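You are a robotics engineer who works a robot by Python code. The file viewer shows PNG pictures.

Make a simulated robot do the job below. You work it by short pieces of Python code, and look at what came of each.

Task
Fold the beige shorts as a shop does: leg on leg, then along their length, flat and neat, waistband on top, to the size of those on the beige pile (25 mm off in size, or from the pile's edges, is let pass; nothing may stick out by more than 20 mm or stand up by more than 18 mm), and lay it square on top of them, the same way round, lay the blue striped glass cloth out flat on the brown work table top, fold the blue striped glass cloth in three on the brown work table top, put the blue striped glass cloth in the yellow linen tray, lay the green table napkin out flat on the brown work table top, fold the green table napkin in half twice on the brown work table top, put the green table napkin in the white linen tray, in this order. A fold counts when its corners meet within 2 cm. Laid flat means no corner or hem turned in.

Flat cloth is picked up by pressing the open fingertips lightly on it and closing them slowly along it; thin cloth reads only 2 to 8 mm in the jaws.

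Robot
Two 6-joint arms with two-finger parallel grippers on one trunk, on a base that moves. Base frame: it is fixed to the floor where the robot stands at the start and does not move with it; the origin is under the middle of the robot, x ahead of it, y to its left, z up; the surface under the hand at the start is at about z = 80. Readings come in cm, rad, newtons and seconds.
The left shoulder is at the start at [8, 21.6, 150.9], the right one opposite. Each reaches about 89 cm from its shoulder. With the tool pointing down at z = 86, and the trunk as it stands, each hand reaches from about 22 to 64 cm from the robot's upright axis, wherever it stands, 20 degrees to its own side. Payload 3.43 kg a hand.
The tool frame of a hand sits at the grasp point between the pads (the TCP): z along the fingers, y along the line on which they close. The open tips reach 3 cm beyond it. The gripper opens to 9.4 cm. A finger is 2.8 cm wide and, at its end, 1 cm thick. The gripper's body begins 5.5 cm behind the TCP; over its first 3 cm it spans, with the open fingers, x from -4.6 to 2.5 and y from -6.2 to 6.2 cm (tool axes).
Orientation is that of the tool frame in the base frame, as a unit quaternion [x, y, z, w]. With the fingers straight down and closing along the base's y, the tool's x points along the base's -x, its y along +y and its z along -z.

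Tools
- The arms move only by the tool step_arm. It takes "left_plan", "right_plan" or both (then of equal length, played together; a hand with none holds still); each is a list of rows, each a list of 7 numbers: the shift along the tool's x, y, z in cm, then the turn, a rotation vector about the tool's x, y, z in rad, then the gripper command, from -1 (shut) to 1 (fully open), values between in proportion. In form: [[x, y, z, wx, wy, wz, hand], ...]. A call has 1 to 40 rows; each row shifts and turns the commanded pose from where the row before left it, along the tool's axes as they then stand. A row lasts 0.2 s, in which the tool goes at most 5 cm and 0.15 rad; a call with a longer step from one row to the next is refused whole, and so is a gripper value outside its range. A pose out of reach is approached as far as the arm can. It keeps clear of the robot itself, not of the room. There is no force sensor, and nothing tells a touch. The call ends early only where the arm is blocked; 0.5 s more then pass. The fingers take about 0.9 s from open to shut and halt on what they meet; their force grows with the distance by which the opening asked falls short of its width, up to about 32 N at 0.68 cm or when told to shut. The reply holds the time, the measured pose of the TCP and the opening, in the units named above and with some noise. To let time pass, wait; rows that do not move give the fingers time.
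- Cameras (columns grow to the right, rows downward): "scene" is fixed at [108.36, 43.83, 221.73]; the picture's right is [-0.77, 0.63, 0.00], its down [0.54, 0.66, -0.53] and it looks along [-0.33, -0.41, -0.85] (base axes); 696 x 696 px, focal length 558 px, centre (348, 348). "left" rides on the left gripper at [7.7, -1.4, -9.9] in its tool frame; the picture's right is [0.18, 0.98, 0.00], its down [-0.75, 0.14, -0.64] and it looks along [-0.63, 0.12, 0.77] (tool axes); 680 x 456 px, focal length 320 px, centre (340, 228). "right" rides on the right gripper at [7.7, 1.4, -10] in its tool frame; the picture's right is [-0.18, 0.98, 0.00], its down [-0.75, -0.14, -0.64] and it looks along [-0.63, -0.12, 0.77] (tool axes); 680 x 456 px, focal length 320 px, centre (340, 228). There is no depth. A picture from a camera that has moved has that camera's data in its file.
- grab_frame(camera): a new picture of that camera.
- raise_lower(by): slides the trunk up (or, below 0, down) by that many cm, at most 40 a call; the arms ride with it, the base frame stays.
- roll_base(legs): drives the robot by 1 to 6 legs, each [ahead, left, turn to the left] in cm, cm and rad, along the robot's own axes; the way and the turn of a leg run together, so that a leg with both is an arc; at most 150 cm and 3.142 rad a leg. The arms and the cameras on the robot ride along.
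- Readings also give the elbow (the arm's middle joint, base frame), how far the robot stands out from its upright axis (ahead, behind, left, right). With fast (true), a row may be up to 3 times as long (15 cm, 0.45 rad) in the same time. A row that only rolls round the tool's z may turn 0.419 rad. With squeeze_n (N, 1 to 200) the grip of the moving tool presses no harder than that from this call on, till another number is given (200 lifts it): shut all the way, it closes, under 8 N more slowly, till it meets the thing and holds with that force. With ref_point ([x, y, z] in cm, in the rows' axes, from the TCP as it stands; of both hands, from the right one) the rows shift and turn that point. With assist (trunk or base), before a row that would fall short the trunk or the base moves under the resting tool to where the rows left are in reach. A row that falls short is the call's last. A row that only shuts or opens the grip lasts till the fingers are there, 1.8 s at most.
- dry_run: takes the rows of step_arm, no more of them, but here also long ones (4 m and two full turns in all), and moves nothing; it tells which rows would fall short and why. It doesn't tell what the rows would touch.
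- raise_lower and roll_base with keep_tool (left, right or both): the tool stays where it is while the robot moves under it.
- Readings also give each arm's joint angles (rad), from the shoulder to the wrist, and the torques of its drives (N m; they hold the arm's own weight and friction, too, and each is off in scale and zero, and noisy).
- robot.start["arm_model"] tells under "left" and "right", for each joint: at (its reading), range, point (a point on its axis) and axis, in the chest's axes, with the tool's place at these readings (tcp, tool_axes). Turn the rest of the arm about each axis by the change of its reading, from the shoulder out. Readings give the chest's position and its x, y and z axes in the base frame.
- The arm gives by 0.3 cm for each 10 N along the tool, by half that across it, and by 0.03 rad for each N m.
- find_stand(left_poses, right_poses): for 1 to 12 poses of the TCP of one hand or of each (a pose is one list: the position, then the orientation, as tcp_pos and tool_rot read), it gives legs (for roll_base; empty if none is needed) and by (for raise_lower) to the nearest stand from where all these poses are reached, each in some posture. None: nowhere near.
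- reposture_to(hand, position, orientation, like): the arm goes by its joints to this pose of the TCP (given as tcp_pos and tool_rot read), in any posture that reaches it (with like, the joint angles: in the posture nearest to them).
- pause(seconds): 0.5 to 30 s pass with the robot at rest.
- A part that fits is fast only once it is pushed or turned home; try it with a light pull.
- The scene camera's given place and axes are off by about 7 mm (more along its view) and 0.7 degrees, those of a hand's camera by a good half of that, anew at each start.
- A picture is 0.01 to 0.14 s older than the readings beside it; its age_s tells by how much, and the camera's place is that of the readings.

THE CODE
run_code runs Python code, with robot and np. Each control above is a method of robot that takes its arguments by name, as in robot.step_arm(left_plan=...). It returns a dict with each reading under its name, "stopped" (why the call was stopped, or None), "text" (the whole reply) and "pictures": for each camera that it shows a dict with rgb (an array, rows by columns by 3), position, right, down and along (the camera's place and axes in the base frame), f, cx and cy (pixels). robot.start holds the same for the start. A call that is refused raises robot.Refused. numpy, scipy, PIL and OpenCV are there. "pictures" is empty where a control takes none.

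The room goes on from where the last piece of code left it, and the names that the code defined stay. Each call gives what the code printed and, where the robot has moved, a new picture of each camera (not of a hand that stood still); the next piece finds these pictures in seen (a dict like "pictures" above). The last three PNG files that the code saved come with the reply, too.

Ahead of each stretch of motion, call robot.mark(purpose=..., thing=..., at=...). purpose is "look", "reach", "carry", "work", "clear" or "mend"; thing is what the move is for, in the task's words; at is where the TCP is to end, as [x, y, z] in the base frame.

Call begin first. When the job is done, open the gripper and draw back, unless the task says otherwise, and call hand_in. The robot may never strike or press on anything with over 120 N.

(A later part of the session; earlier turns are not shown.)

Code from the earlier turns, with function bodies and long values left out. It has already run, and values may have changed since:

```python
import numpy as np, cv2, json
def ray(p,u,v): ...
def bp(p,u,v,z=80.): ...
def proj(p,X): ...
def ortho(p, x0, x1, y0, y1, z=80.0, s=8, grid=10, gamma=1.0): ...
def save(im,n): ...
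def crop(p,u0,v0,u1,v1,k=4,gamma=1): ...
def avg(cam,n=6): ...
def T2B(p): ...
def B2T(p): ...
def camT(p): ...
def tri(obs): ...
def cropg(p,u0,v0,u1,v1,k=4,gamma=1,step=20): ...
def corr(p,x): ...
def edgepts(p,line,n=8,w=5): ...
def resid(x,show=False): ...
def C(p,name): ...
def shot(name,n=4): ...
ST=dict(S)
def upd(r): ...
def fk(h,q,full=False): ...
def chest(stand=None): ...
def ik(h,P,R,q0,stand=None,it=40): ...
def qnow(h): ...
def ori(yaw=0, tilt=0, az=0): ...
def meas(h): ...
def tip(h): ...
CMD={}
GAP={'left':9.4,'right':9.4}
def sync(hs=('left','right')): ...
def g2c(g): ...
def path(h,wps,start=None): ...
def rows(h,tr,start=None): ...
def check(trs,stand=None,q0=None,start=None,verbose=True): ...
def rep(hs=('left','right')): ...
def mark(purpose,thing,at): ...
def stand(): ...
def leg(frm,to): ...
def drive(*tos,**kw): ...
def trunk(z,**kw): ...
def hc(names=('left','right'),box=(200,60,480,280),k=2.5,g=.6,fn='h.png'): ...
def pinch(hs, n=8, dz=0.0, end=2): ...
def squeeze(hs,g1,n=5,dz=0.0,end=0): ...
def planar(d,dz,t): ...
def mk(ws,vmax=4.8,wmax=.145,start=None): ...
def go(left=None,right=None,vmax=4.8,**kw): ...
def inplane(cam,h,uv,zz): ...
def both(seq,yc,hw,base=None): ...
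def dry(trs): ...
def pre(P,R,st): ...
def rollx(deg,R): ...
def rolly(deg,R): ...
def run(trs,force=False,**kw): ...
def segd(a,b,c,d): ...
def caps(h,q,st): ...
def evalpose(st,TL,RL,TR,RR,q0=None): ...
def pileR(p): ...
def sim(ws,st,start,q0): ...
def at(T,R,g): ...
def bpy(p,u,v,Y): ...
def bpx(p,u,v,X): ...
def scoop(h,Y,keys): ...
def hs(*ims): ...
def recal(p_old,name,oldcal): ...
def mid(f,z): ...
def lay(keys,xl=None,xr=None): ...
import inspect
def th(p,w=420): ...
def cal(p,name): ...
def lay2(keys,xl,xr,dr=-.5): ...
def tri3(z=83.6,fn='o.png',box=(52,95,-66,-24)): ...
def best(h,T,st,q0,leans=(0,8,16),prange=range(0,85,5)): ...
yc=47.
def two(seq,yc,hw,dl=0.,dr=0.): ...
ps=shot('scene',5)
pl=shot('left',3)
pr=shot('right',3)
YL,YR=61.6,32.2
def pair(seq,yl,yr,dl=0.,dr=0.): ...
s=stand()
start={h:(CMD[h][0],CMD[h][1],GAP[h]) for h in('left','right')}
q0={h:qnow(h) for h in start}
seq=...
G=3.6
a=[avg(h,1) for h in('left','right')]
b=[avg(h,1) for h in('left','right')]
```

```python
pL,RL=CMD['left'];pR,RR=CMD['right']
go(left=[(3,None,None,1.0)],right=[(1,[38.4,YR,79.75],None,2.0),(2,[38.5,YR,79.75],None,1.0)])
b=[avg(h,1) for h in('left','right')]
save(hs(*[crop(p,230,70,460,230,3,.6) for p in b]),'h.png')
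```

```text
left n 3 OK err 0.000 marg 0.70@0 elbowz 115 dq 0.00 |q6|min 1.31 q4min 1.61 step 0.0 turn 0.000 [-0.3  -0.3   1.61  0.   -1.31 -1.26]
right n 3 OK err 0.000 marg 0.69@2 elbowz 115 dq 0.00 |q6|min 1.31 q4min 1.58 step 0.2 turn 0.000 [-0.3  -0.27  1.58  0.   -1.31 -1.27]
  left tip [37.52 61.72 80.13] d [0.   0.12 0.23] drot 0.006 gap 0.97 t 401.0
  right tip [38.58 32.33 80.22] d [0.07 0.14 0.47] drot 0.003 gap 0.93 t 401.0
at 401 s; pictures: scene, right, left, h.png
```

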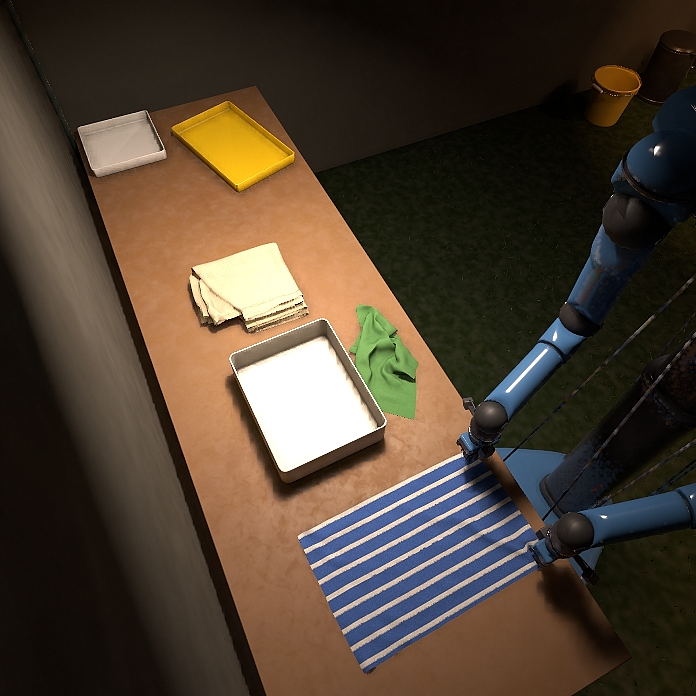

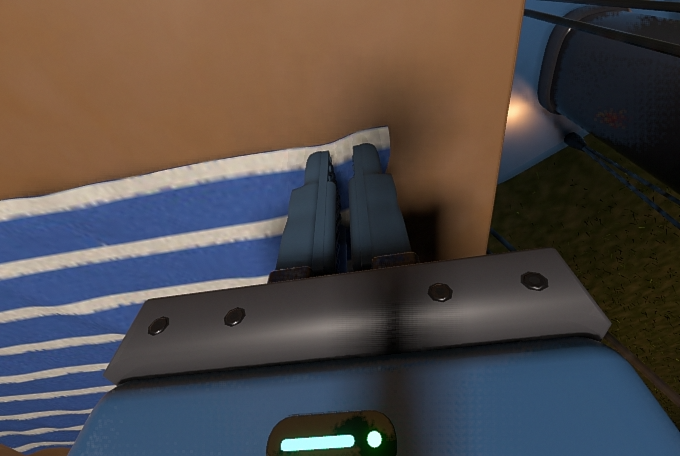

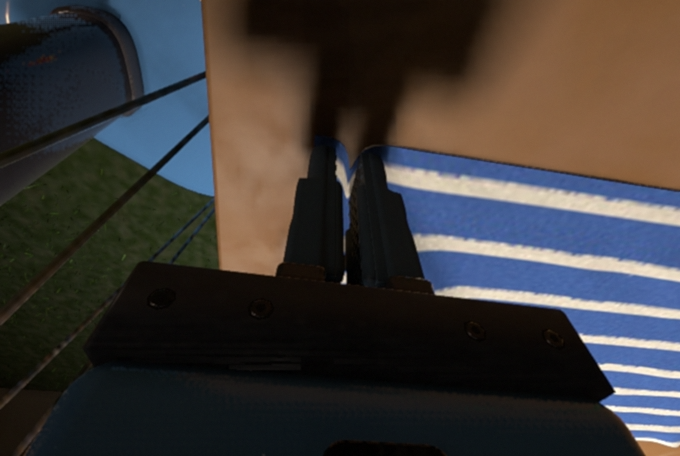

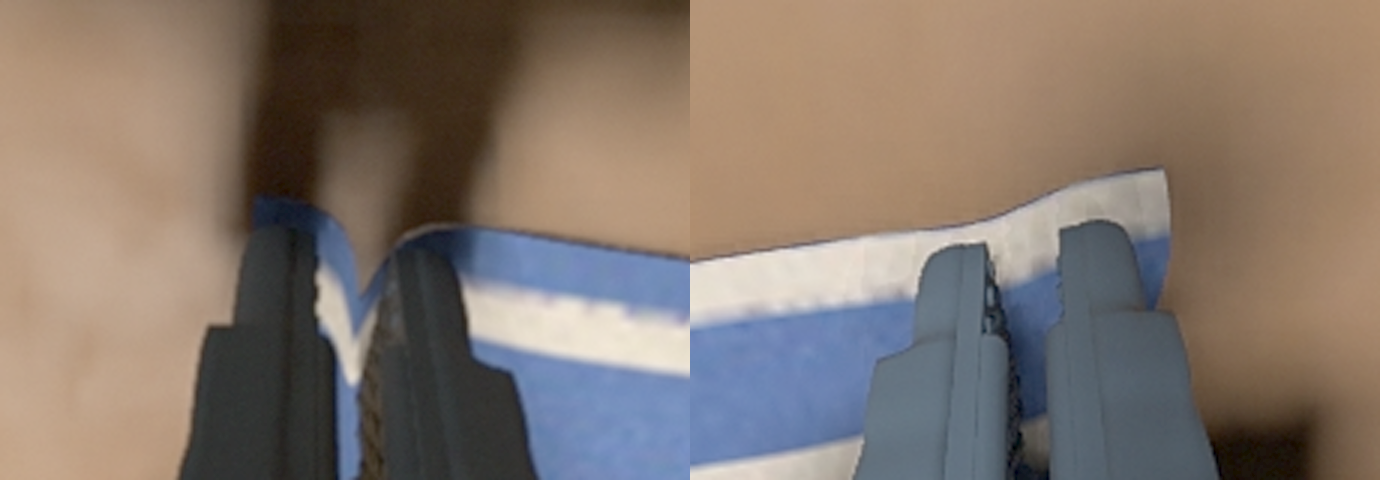

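```python
mark('mend','blue striped glass cloth',[38.8,32.2,82.9])
go(right=[(2,[38.5,YR,81.2],None,1.0),(3,[38.6,YR,81.2],rolly(1.0,ori(90,0,0)),5.0)])
pr=shot('right',2)
save(ortho(pr,30,46,26,42,80.2,s=40,grid=1,gamma=.7),'a.png')
```

```text
right n 5 OK err 0.000 marg 0.65@1 elbowz 115 dq 0.03 |q6|min 1.34 q4min 1.61 step 0.7 turn 0.007 [-0.31 -0.29  1.65 -0.01 -1.34 -1.27]
  right tip [38.71 32.3  81.25] d [0.13 0.12 0.05] drot 0.009 gap 4.97 t 402.3
at 402 s; pictures: scene, right, a.png
```

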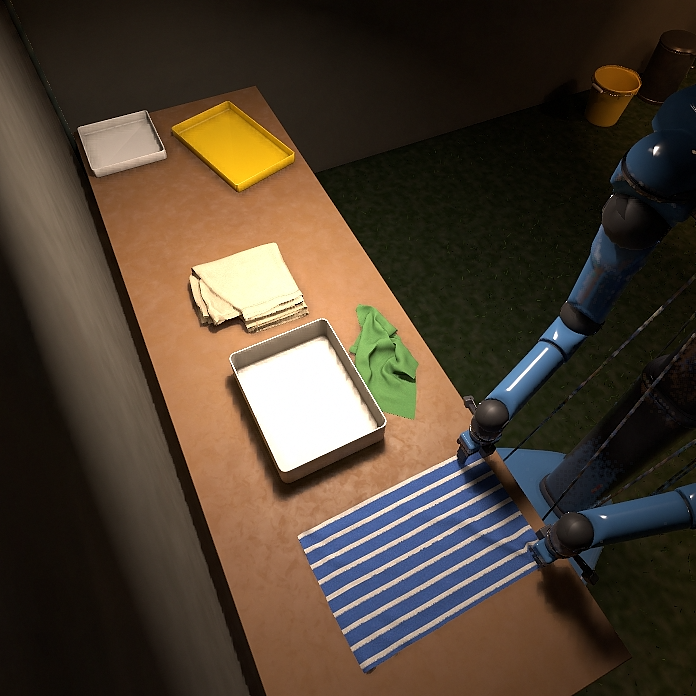

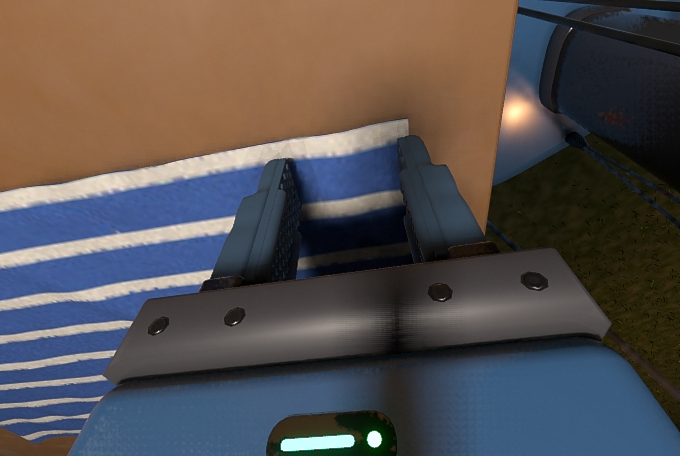

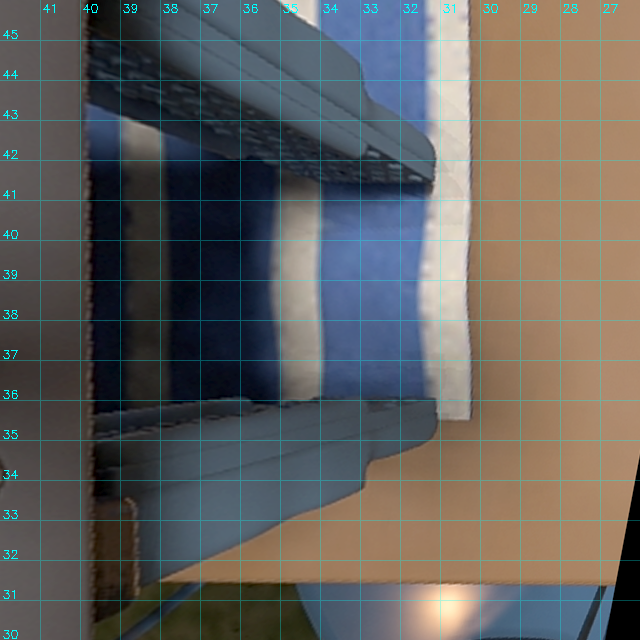

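```python
go(right=[(2,[38.95,YR,80.4],None,5.0),(1,[38.95,YR,79.88],None,5.0)])
squeeze(['right'],2.6,5)
b=avg('right',1)
save(crop(b,230,70,460,230,3,.6),'h.png')
```

```text
right n 3 OK err 0.000 marg 0.68@0 elbowz 115 dq 0.02 |q6|min 1.30 q4min 1.59 step 0.5 turn 0.000 [-0.3  -0.27  1.59 -0.01 -1.3  -1.27]
  right tip [38.93 32.3  80.25] d [0.01 0.11 0.37] drot 0.011 gap 4.97 t 403.3
right n 5 OK err 0.000 marg 0.71@0 elbowz 115 dq 0.00 |q6|min 1.30 q4min 1.59 step 0.0 turn 0.000 [-0.3  -0.27  1.59 -0.01 -1.3  -1.27]
  right tip [38.91 32.29 80.24] d [-0.01  0.1   0.36] drot 0.011 gap 2.46 t 404.8
at 405 s; pictures: scene, right, h.png
```

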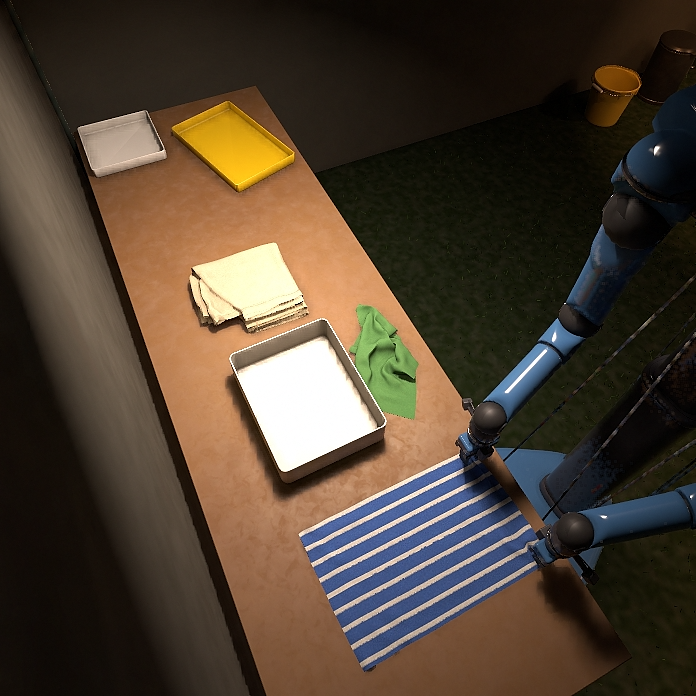

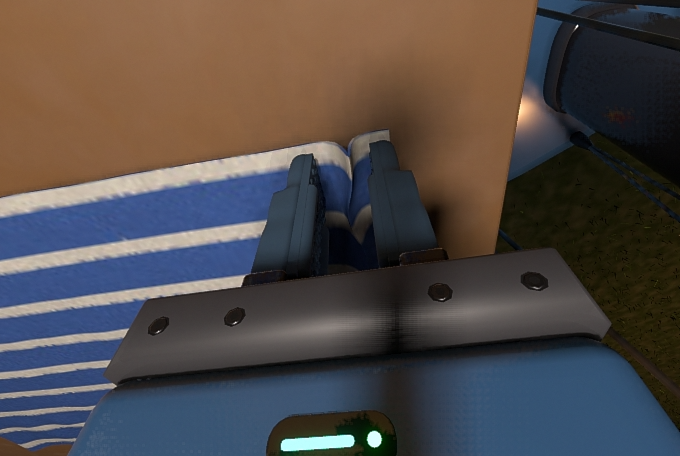

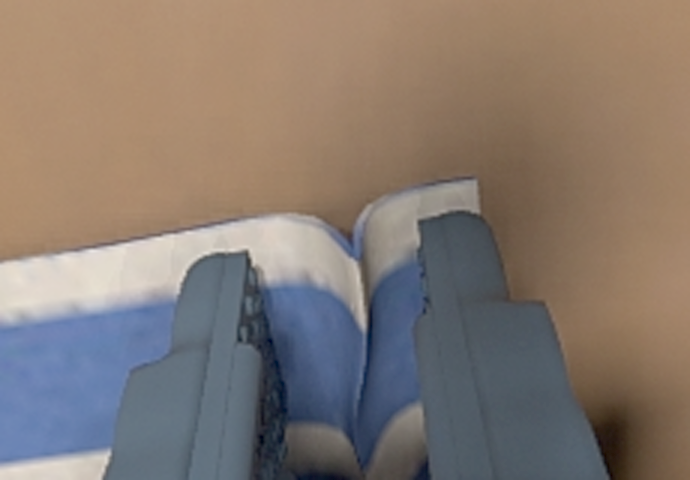

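```python
go(left=[(3,None,None,1.0),(1,[37.5,YL,80.05],None,0),(2,[37.5,YL,80.3],None,0)],right=[(3,[38.95,YR,79.9],None,0.9),(1,[38.95,YR,80.05],None,0),(2,[38.95,YR,80.3],None,0)])
print(ST['left_finger_gap'],ST['right_finger_gap'])
if min(ST['left_finger_gap'],ST['right_finger_gap'])>.1:
    mark('work','blue striped glass cloth',[33,47,99])
    go(**pair([(4,36.5,86,8,None),(7,33,96.5,20,None)],YL+.1,YR-.1,dr=1.4))
ps=shot('scene',3)
save(ortho(ps,25,100,15,85,80.2,s=12,grid=5),'o.png')
```

```text
left n 6 OK err 0.000 marg 0.68@5 elbowz 115 dq 0.01 |q6|min 1.31 q4min 1.61 step 0.2 turn 0.000 [-0.3  -0.31  1.63  0.   -1.32 -1.26]
right n 6 OK err 0.001 marg 0.69@5 elbowz 115 dq 0.01 |q6|min 1.30 q4min 1.59 step 0.2 turn 0.000 [-0.3  -0.28  1.6  -0.01 -1.31 -1.27]
  left tip [37.59 61.72 80.27] d [ 0.09  0.12 -0.03] drot 0.002 gap 0.0 t 407.3
  right tip [39.09 32.25 80.19] d [ 0.15  0.04 -0.11] drot 0.004 gap 0.25 t 407.3
0.0 0.25
at 407 s; pictures: scene, right, left, o.png
```

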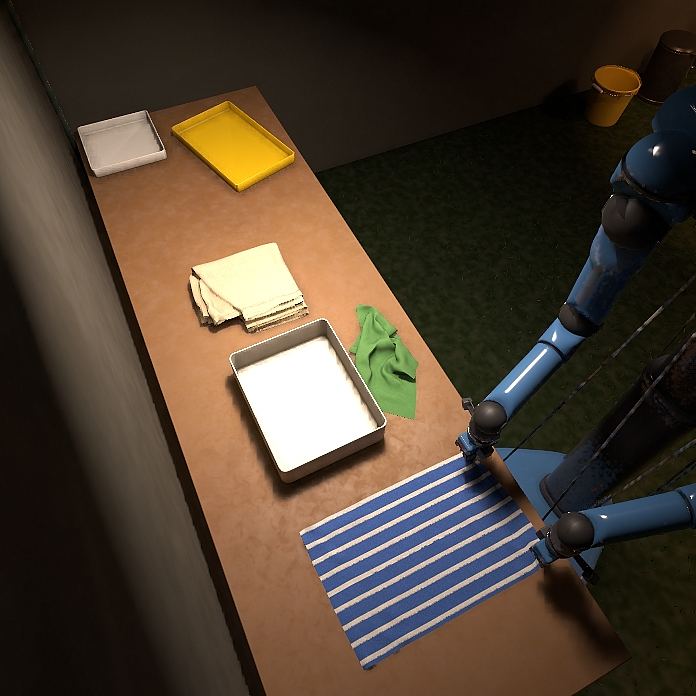

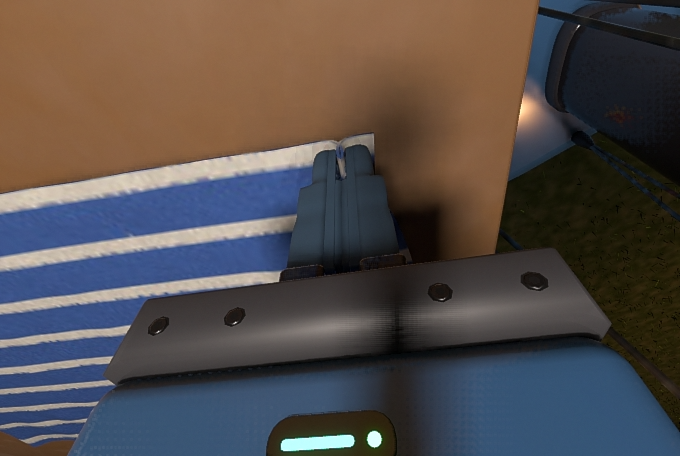

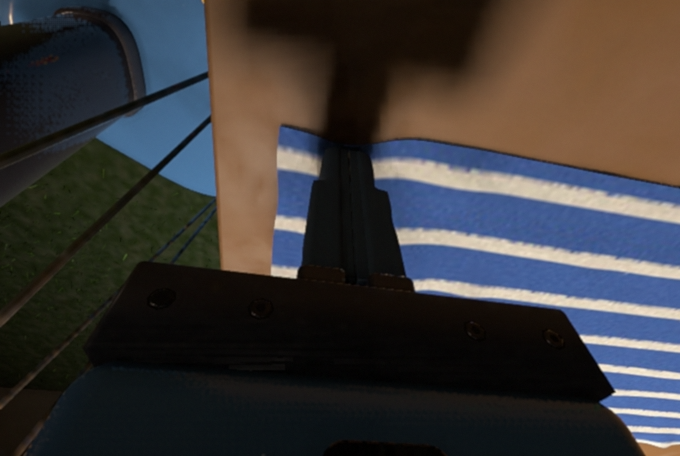

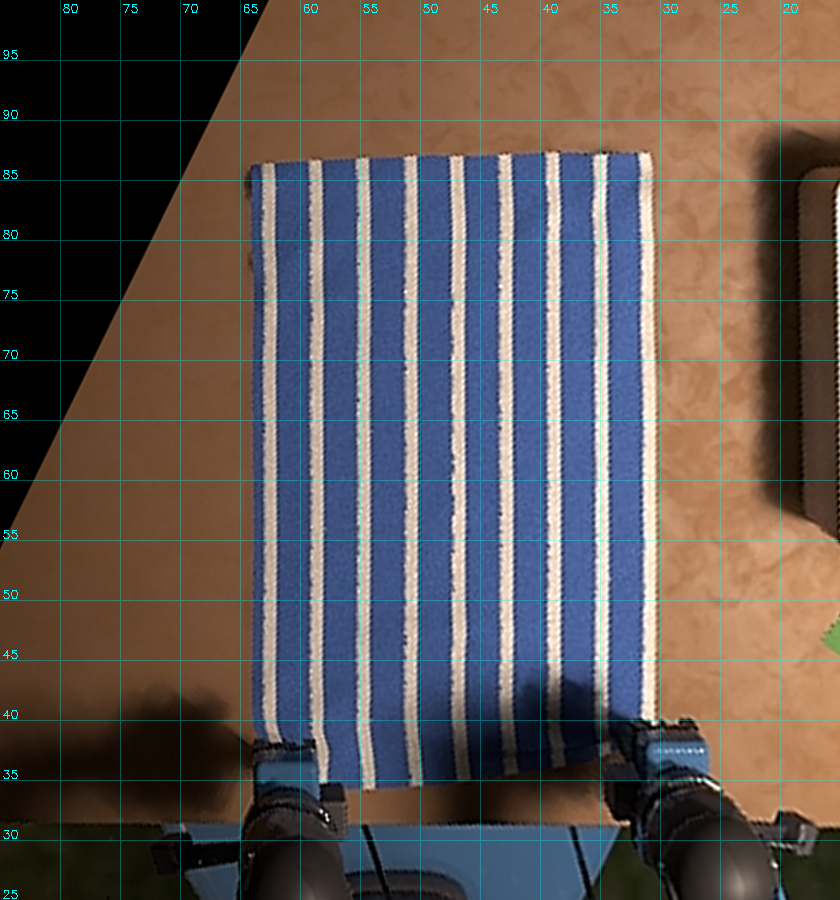

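```python
pl=shot('left',2);print(bp(pl,281,124,80.2),bp(pl,274,200,80.2))
hem=bp(pl,277,165,80.2)[0];print(hem)
mark('mend','blue striped glass cloth',[hem+3.2,YL,82.9])
go(left=[(1,[37.5,YL,81.3],None,0),(3,[hem+3.2,YL+.1,81.3],None,4.4),(1,[hem+3.2,YL+.1,80.9],None,4.4),(2,[hem+3.2,YL+.1,79.9],None,4.4)])
a=avg('left',1)
squeeze(['left'],0.7,7)
b=avg('left',1)
squeeze(['left'],0.0,1)
c=avg('left',1)
save(hs(*[crop(p,250,70,450,230,2.6,.6) for p in(a,b,c)]),'h.png')
```

```text
[34.65460456 63.82551709 80.2       ] [34.57751373 59.91066831 80.2       ]
34.60628353997006
left n 7 OK err 0.000 marg 0.65@3 elbowz 115 dq 0.02 |q6|min 1.31 q4min 1.61 step 1.0 turn 0.000 [-0.29 -0.3   1.61  0.   -1.31 -1.27]
  left tip [37.9  61.74 80.2 ] d [0.09 0.04 0.3 ] drot 0.002 gap 4.36 t 409.5
left n 7 OK err 0.000 marg 0.69@0 elbowz 115 dq 0.00 |q6|min 1.31 q4min 1.61 step 0.0 turn 0.000 [-0.29 -0.3   1.61  0.   -1.31 -1.27]
  left tip [37.87 61.78 80.2 ] d [0.08 0.07 0.3 ] drot 0.009 gap 0.62 t 412.9
left n 1 OK err 0.000 marg 0.70@0 elbowz 115 dq 0.00 |q6|min 1.31 q4min 1.60 step 0.0 turn 0.000 [-0.29 -0.3   1.6   0.   -1.31 -1.28]
  left tip [37.87 61.78 80.2 ] d [0.08 0.07 0.3 ] drot 0.009 gap 0.62 t 418.1
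at 418 s; pictures: scene, left, h.png
```

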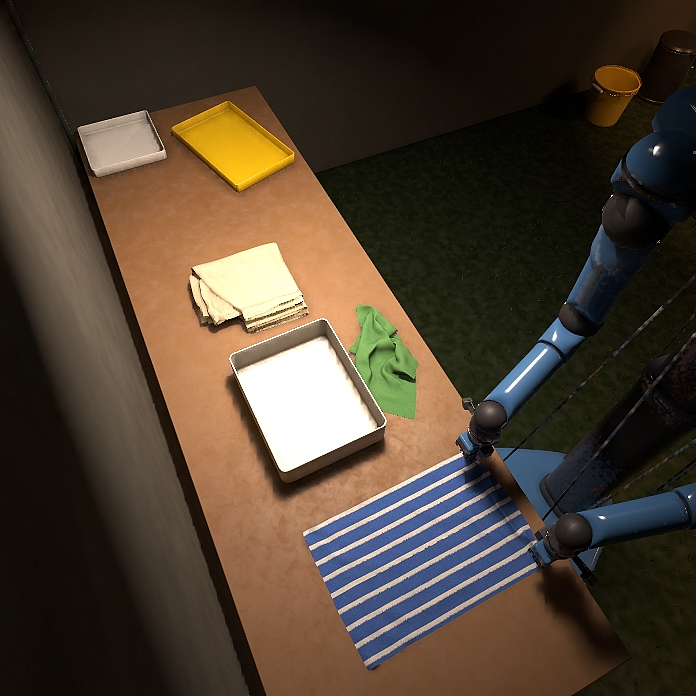

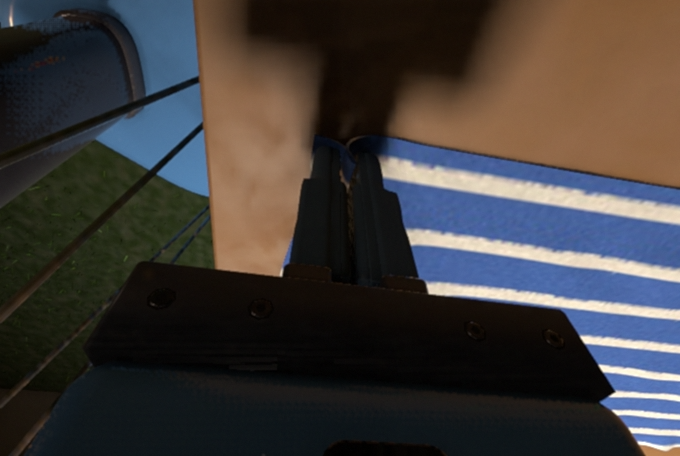

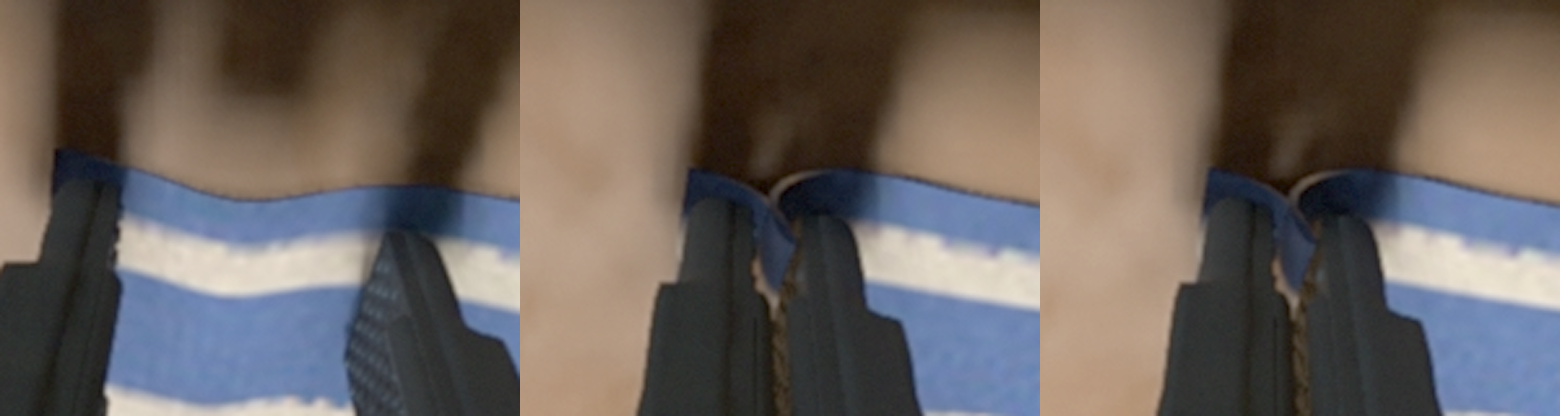

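```python
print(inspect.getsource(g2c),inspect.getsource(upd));print(GAP, ST['text'][:600] if 'text' in ST else '')
r=upd(robot.pause(seconds=.5));print(r['text'][:500]);rep()
```

```text
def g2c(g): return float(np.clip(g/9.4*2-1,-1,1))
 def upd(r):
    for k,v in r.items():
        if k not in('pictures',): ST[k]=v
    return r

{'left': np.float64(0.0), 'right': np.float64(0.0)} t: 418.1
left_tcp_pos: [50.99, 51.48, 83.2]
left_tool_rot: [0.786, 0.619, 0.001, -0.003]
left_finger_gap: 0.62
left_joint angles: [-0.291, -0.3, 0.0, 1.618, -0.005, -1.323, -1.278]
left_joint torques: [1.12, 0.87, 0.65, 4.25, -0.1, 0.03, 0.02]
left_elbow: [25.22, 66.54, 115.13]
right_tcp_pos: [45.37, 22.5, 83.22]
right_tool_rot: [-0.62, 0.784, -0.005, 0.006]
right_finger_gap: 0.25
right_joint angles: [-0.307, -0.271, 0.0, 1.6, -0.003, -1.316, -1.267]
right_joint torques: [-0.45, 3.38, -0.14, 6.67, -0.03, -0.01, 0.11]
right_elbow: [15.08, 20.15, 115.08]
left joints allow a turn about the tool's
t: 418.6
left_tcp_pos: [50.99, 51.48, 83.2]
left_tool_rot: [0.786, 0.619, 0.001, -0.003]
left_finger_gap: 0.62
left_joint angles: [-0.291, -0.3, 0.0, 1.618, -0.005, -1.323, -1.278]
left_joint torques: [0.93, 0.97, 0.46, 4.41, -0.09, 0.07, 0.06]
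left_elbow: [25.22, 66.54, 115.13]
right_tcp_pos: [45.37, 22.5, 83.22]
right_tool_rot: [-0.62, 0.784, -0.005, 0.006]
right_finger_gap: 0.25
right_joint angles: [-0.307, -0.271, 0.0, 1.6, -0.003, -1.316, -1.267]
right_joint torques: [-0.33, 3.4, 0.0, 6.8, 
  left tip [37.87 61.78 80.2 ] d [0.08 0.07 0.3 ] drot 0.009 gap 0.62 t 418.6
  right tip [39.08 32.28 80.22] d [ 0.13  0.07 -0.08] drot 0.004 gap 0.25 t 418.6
at 419 s; pictures: scene
```

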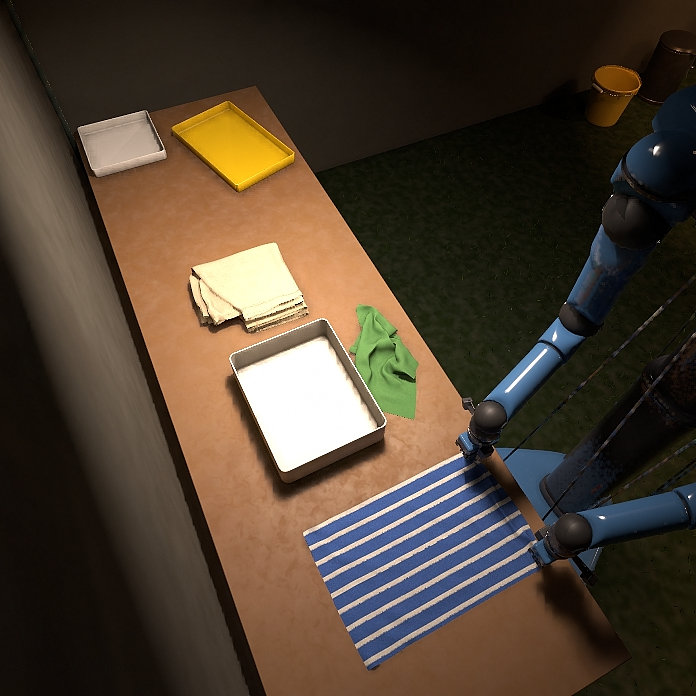

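```python
go(left=[(3,[37.8,YL+.1,80.2],None,0),(3,[37.7,YL+.1,81.8],None,0)],right=[(3,[38.95,YR,80.35],None,0),(3,[38.8,YR,81.8],None,0)])
b=[avg(h,1) for h in('left','right')]
save(hs(*[crop(p,230,70,460,230,3,.6) for p in b]),'h.png')
```

```text
left n 6 OK err 0.000 marg 0.64@5 elbowz 115 dq 0.03 |q6|min 1.31 q4min 1.61 step 0.7 turn 0.000 [-0.29 -0.32  1.68  0.   -1.37 -1.27]
right n 6 OK err 0.001 marg 0.65@5 elbowz 115 dq 0.03 |q6|min 1.31 q4min 1.60 step 0.7 turn 0.000 [-0.31 -0.29  1.66 -0.01 -1.36 -1.27]
  left tip [37.74 61.83 81.76] d [ 0.05  0.11 -0.04] drot 0.010 gap 0.21 t 420.3
  right tip [38.83 32.4  81.65] d [ 0.04  0.19 -0.15] drot 0.004 gap 0.25 t 420.3
at 420 s; pictures: scene, right, left, h.png
```

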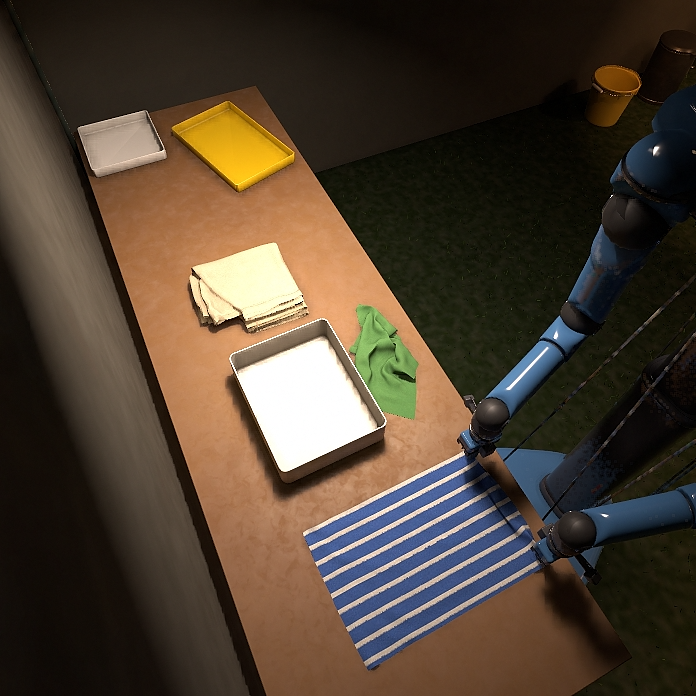

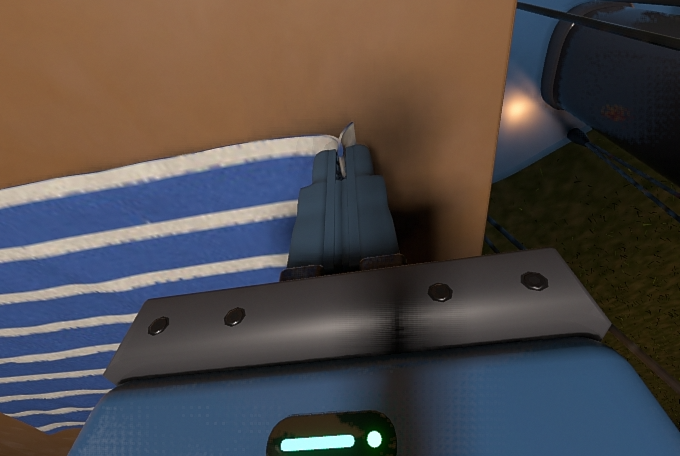

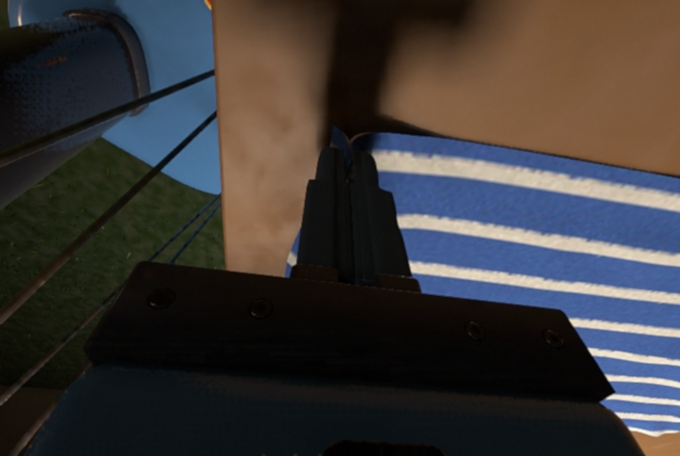

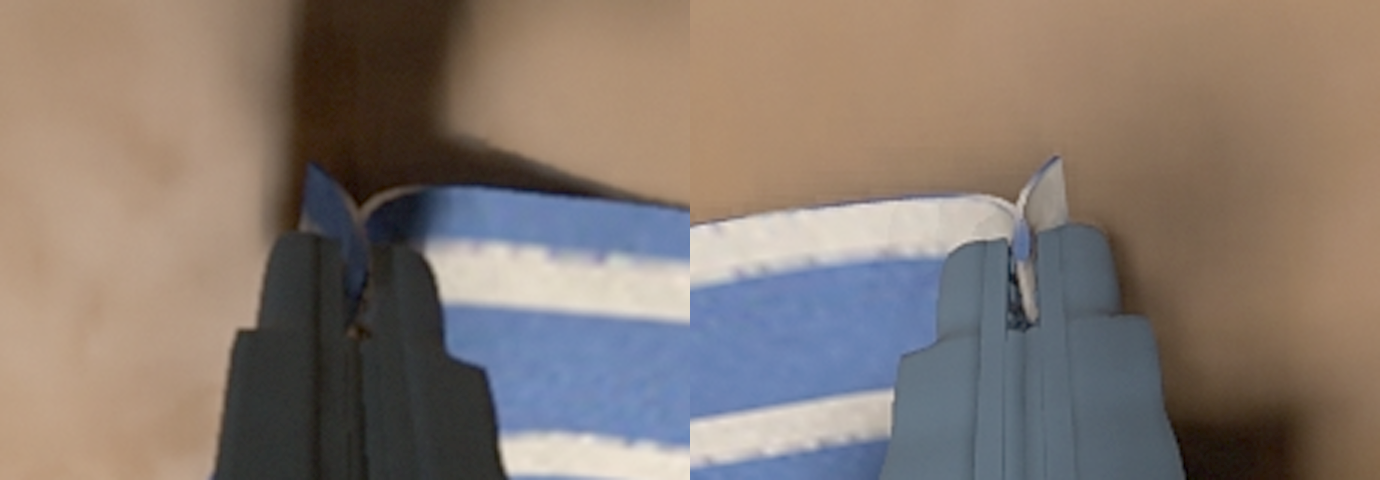

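```python
mark('work','blue striped glass cloth',[33,47,99])
go(**pair([(3,36.8,86,8,None),(7,33,96.5,20,None)],YL+.2,YR-.1,dr=.6))
ps=shot('scene',3)
save(ortho(ps,25,100,15,85,80.2,s=12,grid=5),'o.png')
```

```text
left n 10 OK err 0.001 marg 0.24@9 elbowz 116 dq 0.09 |q6|min 1.32 q4min 1.74 step 2.1 turn 0.053 [-0.63 -0.71  2.33 -0.21 -1.33 -0.92]
right n 10 OK err 0.001 marg 0.25@9 elbowz 115 dq 0.09 |q6|min 1.33 q4min 1.72 step 2.1 turn 0.046 [-0.63 -0.68  2.31 -0.21 -1.35 -0.93]
  left tip [33.04 61.98 96.62] d [0.05 0.17 0.12] drot 0.005 gap 0.21 t 422.7
  right tip [33.75 32.04 96.45] d [ 0.16 -0.06 -0.05] drot 0.006 gap 0.24 t 422.7
at 423 s; pictures: scene, right, left, o.png
```

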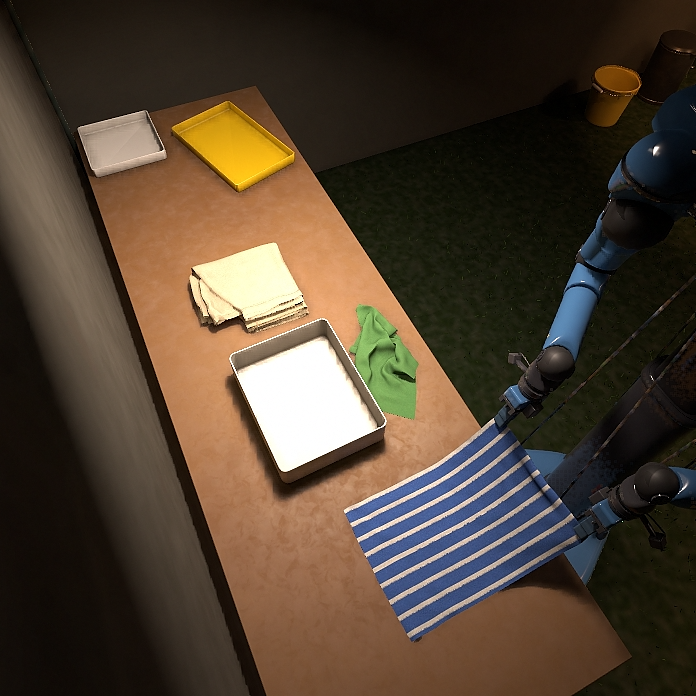

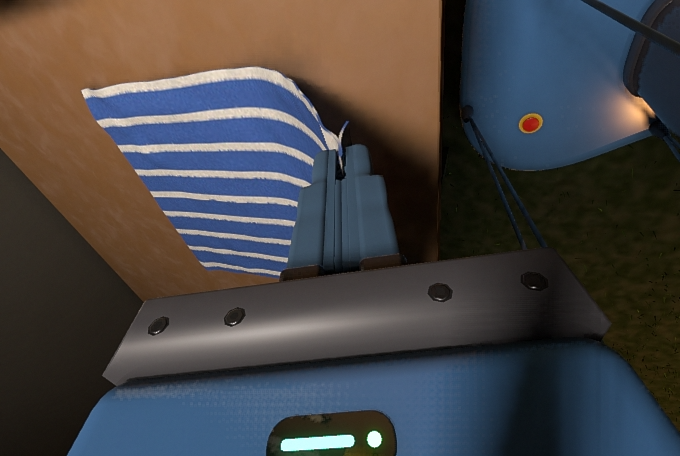

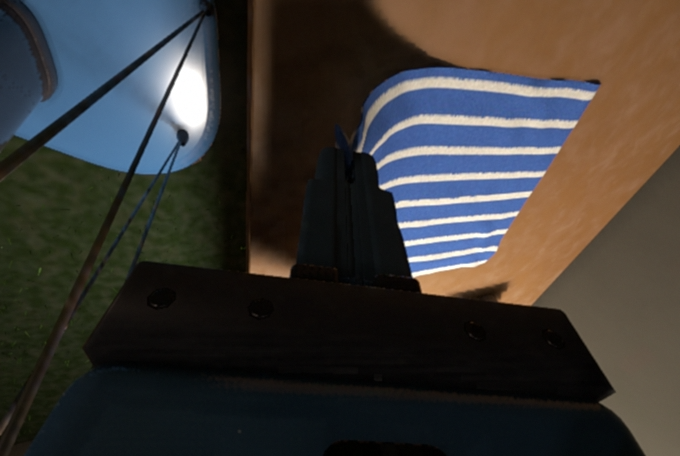

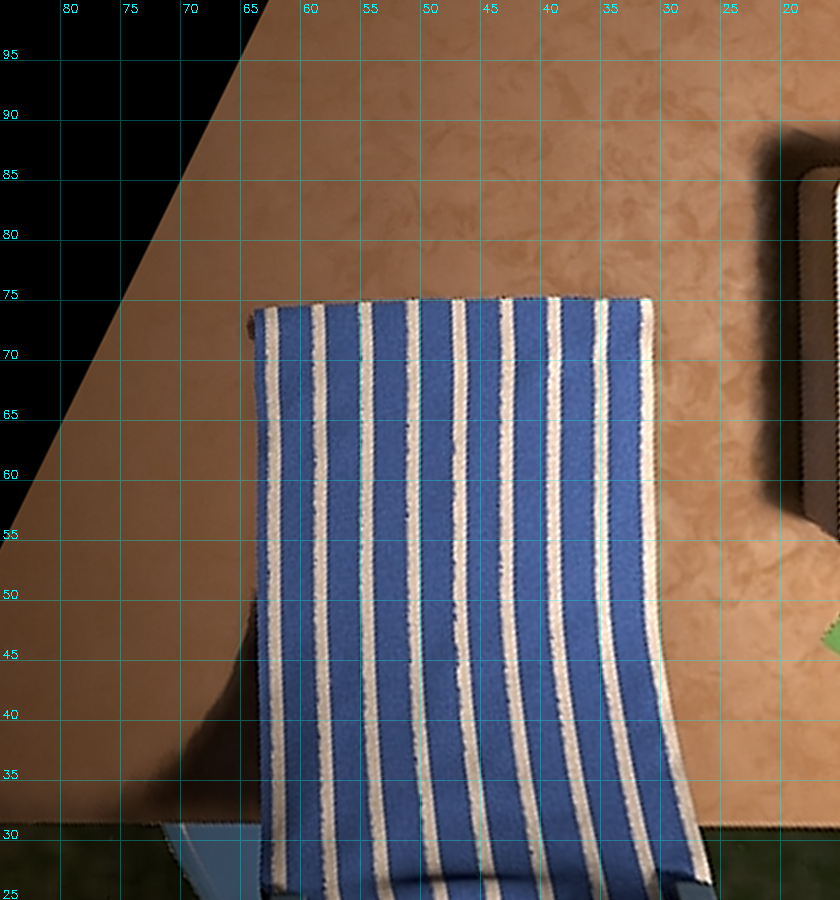

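```python
mark('work','blue striped glass cloth',[52,47,84.6])
go(**pair([(4,39.5,92.8,8,None),(3,45.5,86.8,-4,None),(2,48.8,82.8,-12,None),(3,50.9,81.7,-16,None)],YL+.3,YR-.1,dr=.5))
ps=shot('scene',3);pl=shot('left',2);pr=shot('right',2)
save(ortho(ps,28,82,22,72,80.4,s=16,grid=5),'o.png')
```

```text
left n 12 OK err 0.001 marg 0.26@0 elbowz 114 dq 0.20 |q6|min 1.37 q4min 1.06 step 3.1 turn 0.074 [-0.15  0.24  1.06  0.04 -1.57 -1.42]
right n 12 OK err 0.001 marg 0.27@0 elbowz 114 dq 0.20 |q6|min 1.39 q4min 1.02 step 3.2 turn 0.074 [-0.17  0.27  1.02  0.05 -1.56 -1.41]
  left tip [50.96 62.12 81.53] d [ 0.06  0.2  -0.16] drot 0.006 gap 0.21 t 426.1
  right tip [51.56 32.03 81.58] d [ 0.16 -0.07 -0.12] drot 0.002 gap 0.24 t 426.1
at 426 s; pictures: scene, right, left, o.png
```

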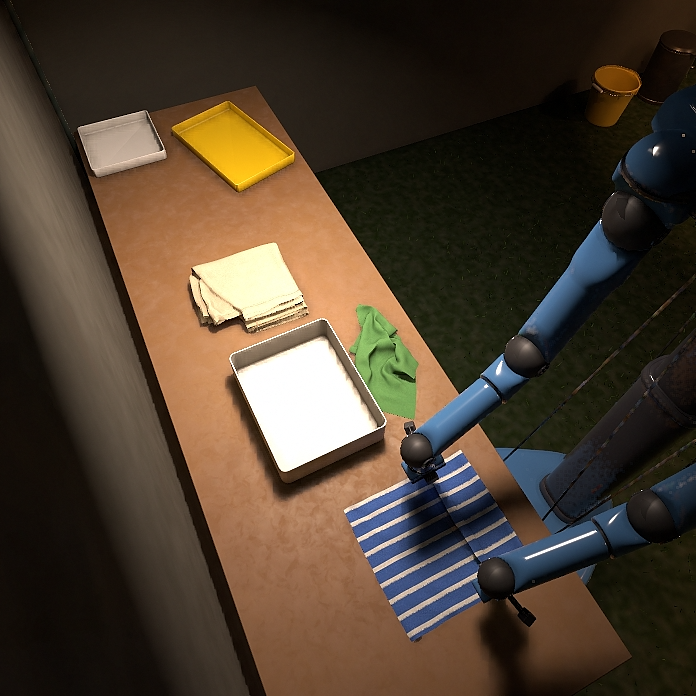

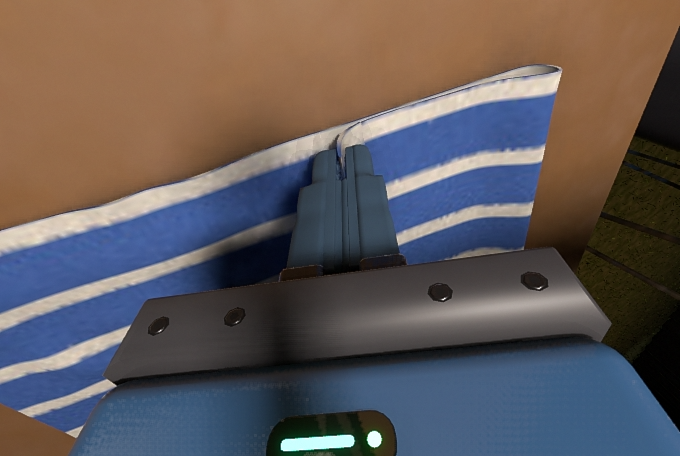

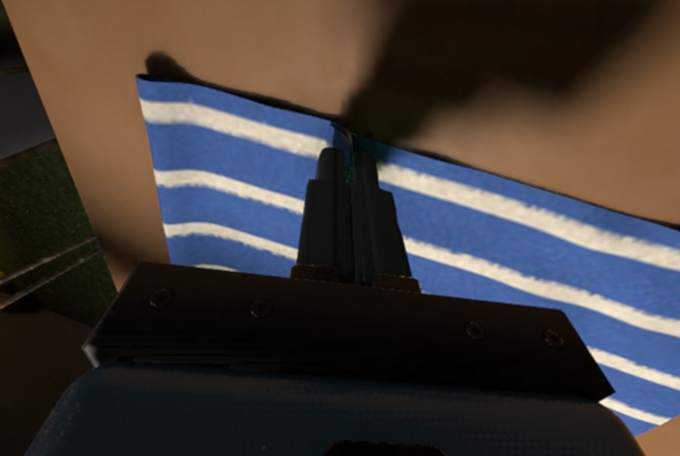

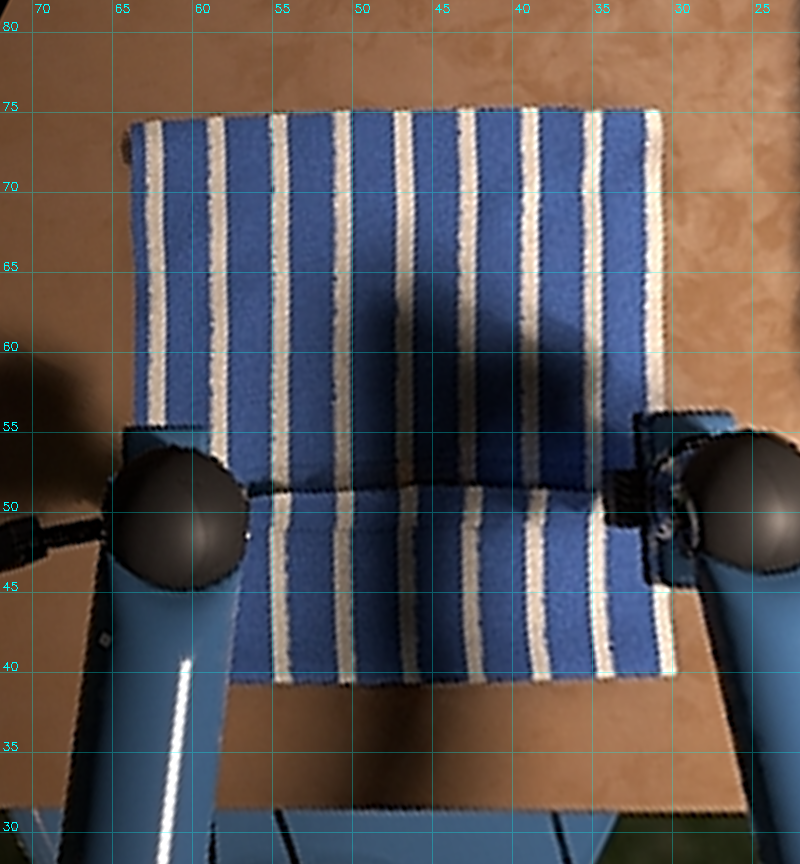

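```python
mark('clear','blue striped glass cloth',[63,47,97])
go(**pair([(3,51.6,81.9,-13,4.6),(4,57,82.0,-4,4.6),(5,65,95,0,4.8)],YL+.3,YR-.1,dr=.5))
ps=shot('scene',3);pl=shot('left',2);pr=shot('right',2)
save(ortho(ps,28,82,22,72,80.4,s=16,grid=5),'o.png')
save(hs(ortho(pl,36,80,50,68,80.3,s=20,grid=5,gamma=.6),ortho(pr,36,80,26,44,80.3,s=20,grid=5,gamma=.7)),'a.png')
```

```text
left n 12 OK err 0.001 marg 0.33@11 elbowz 116 dq 0.09 |q6|min 1.39 q4min 1.06 step 4.3 turn 0.043 [-0.12  0.39  1.28  0.   -1.68 -1.44]
right n 12 OK err 0.001 marg 0.34@11 elbowz 117 dq 0.09 |q6|min 1.38 q4min 1.01 step 4.3 turn 0.043 [-0.14  0.42  1.24 -0.   -1.66 -1.43]
  left tip [64.9  62.02 95.09] d [-0.09  0.12  0.09] drot 0.005 gap 4.77 t 429.5
  right tip [65.52 32.24 94.82] d [ 0.03  0.15 -0.18] drot 0.004 gap 4.84 t 429.5
at 430 s; pictures: scene, right, left, o.png, a.png
```

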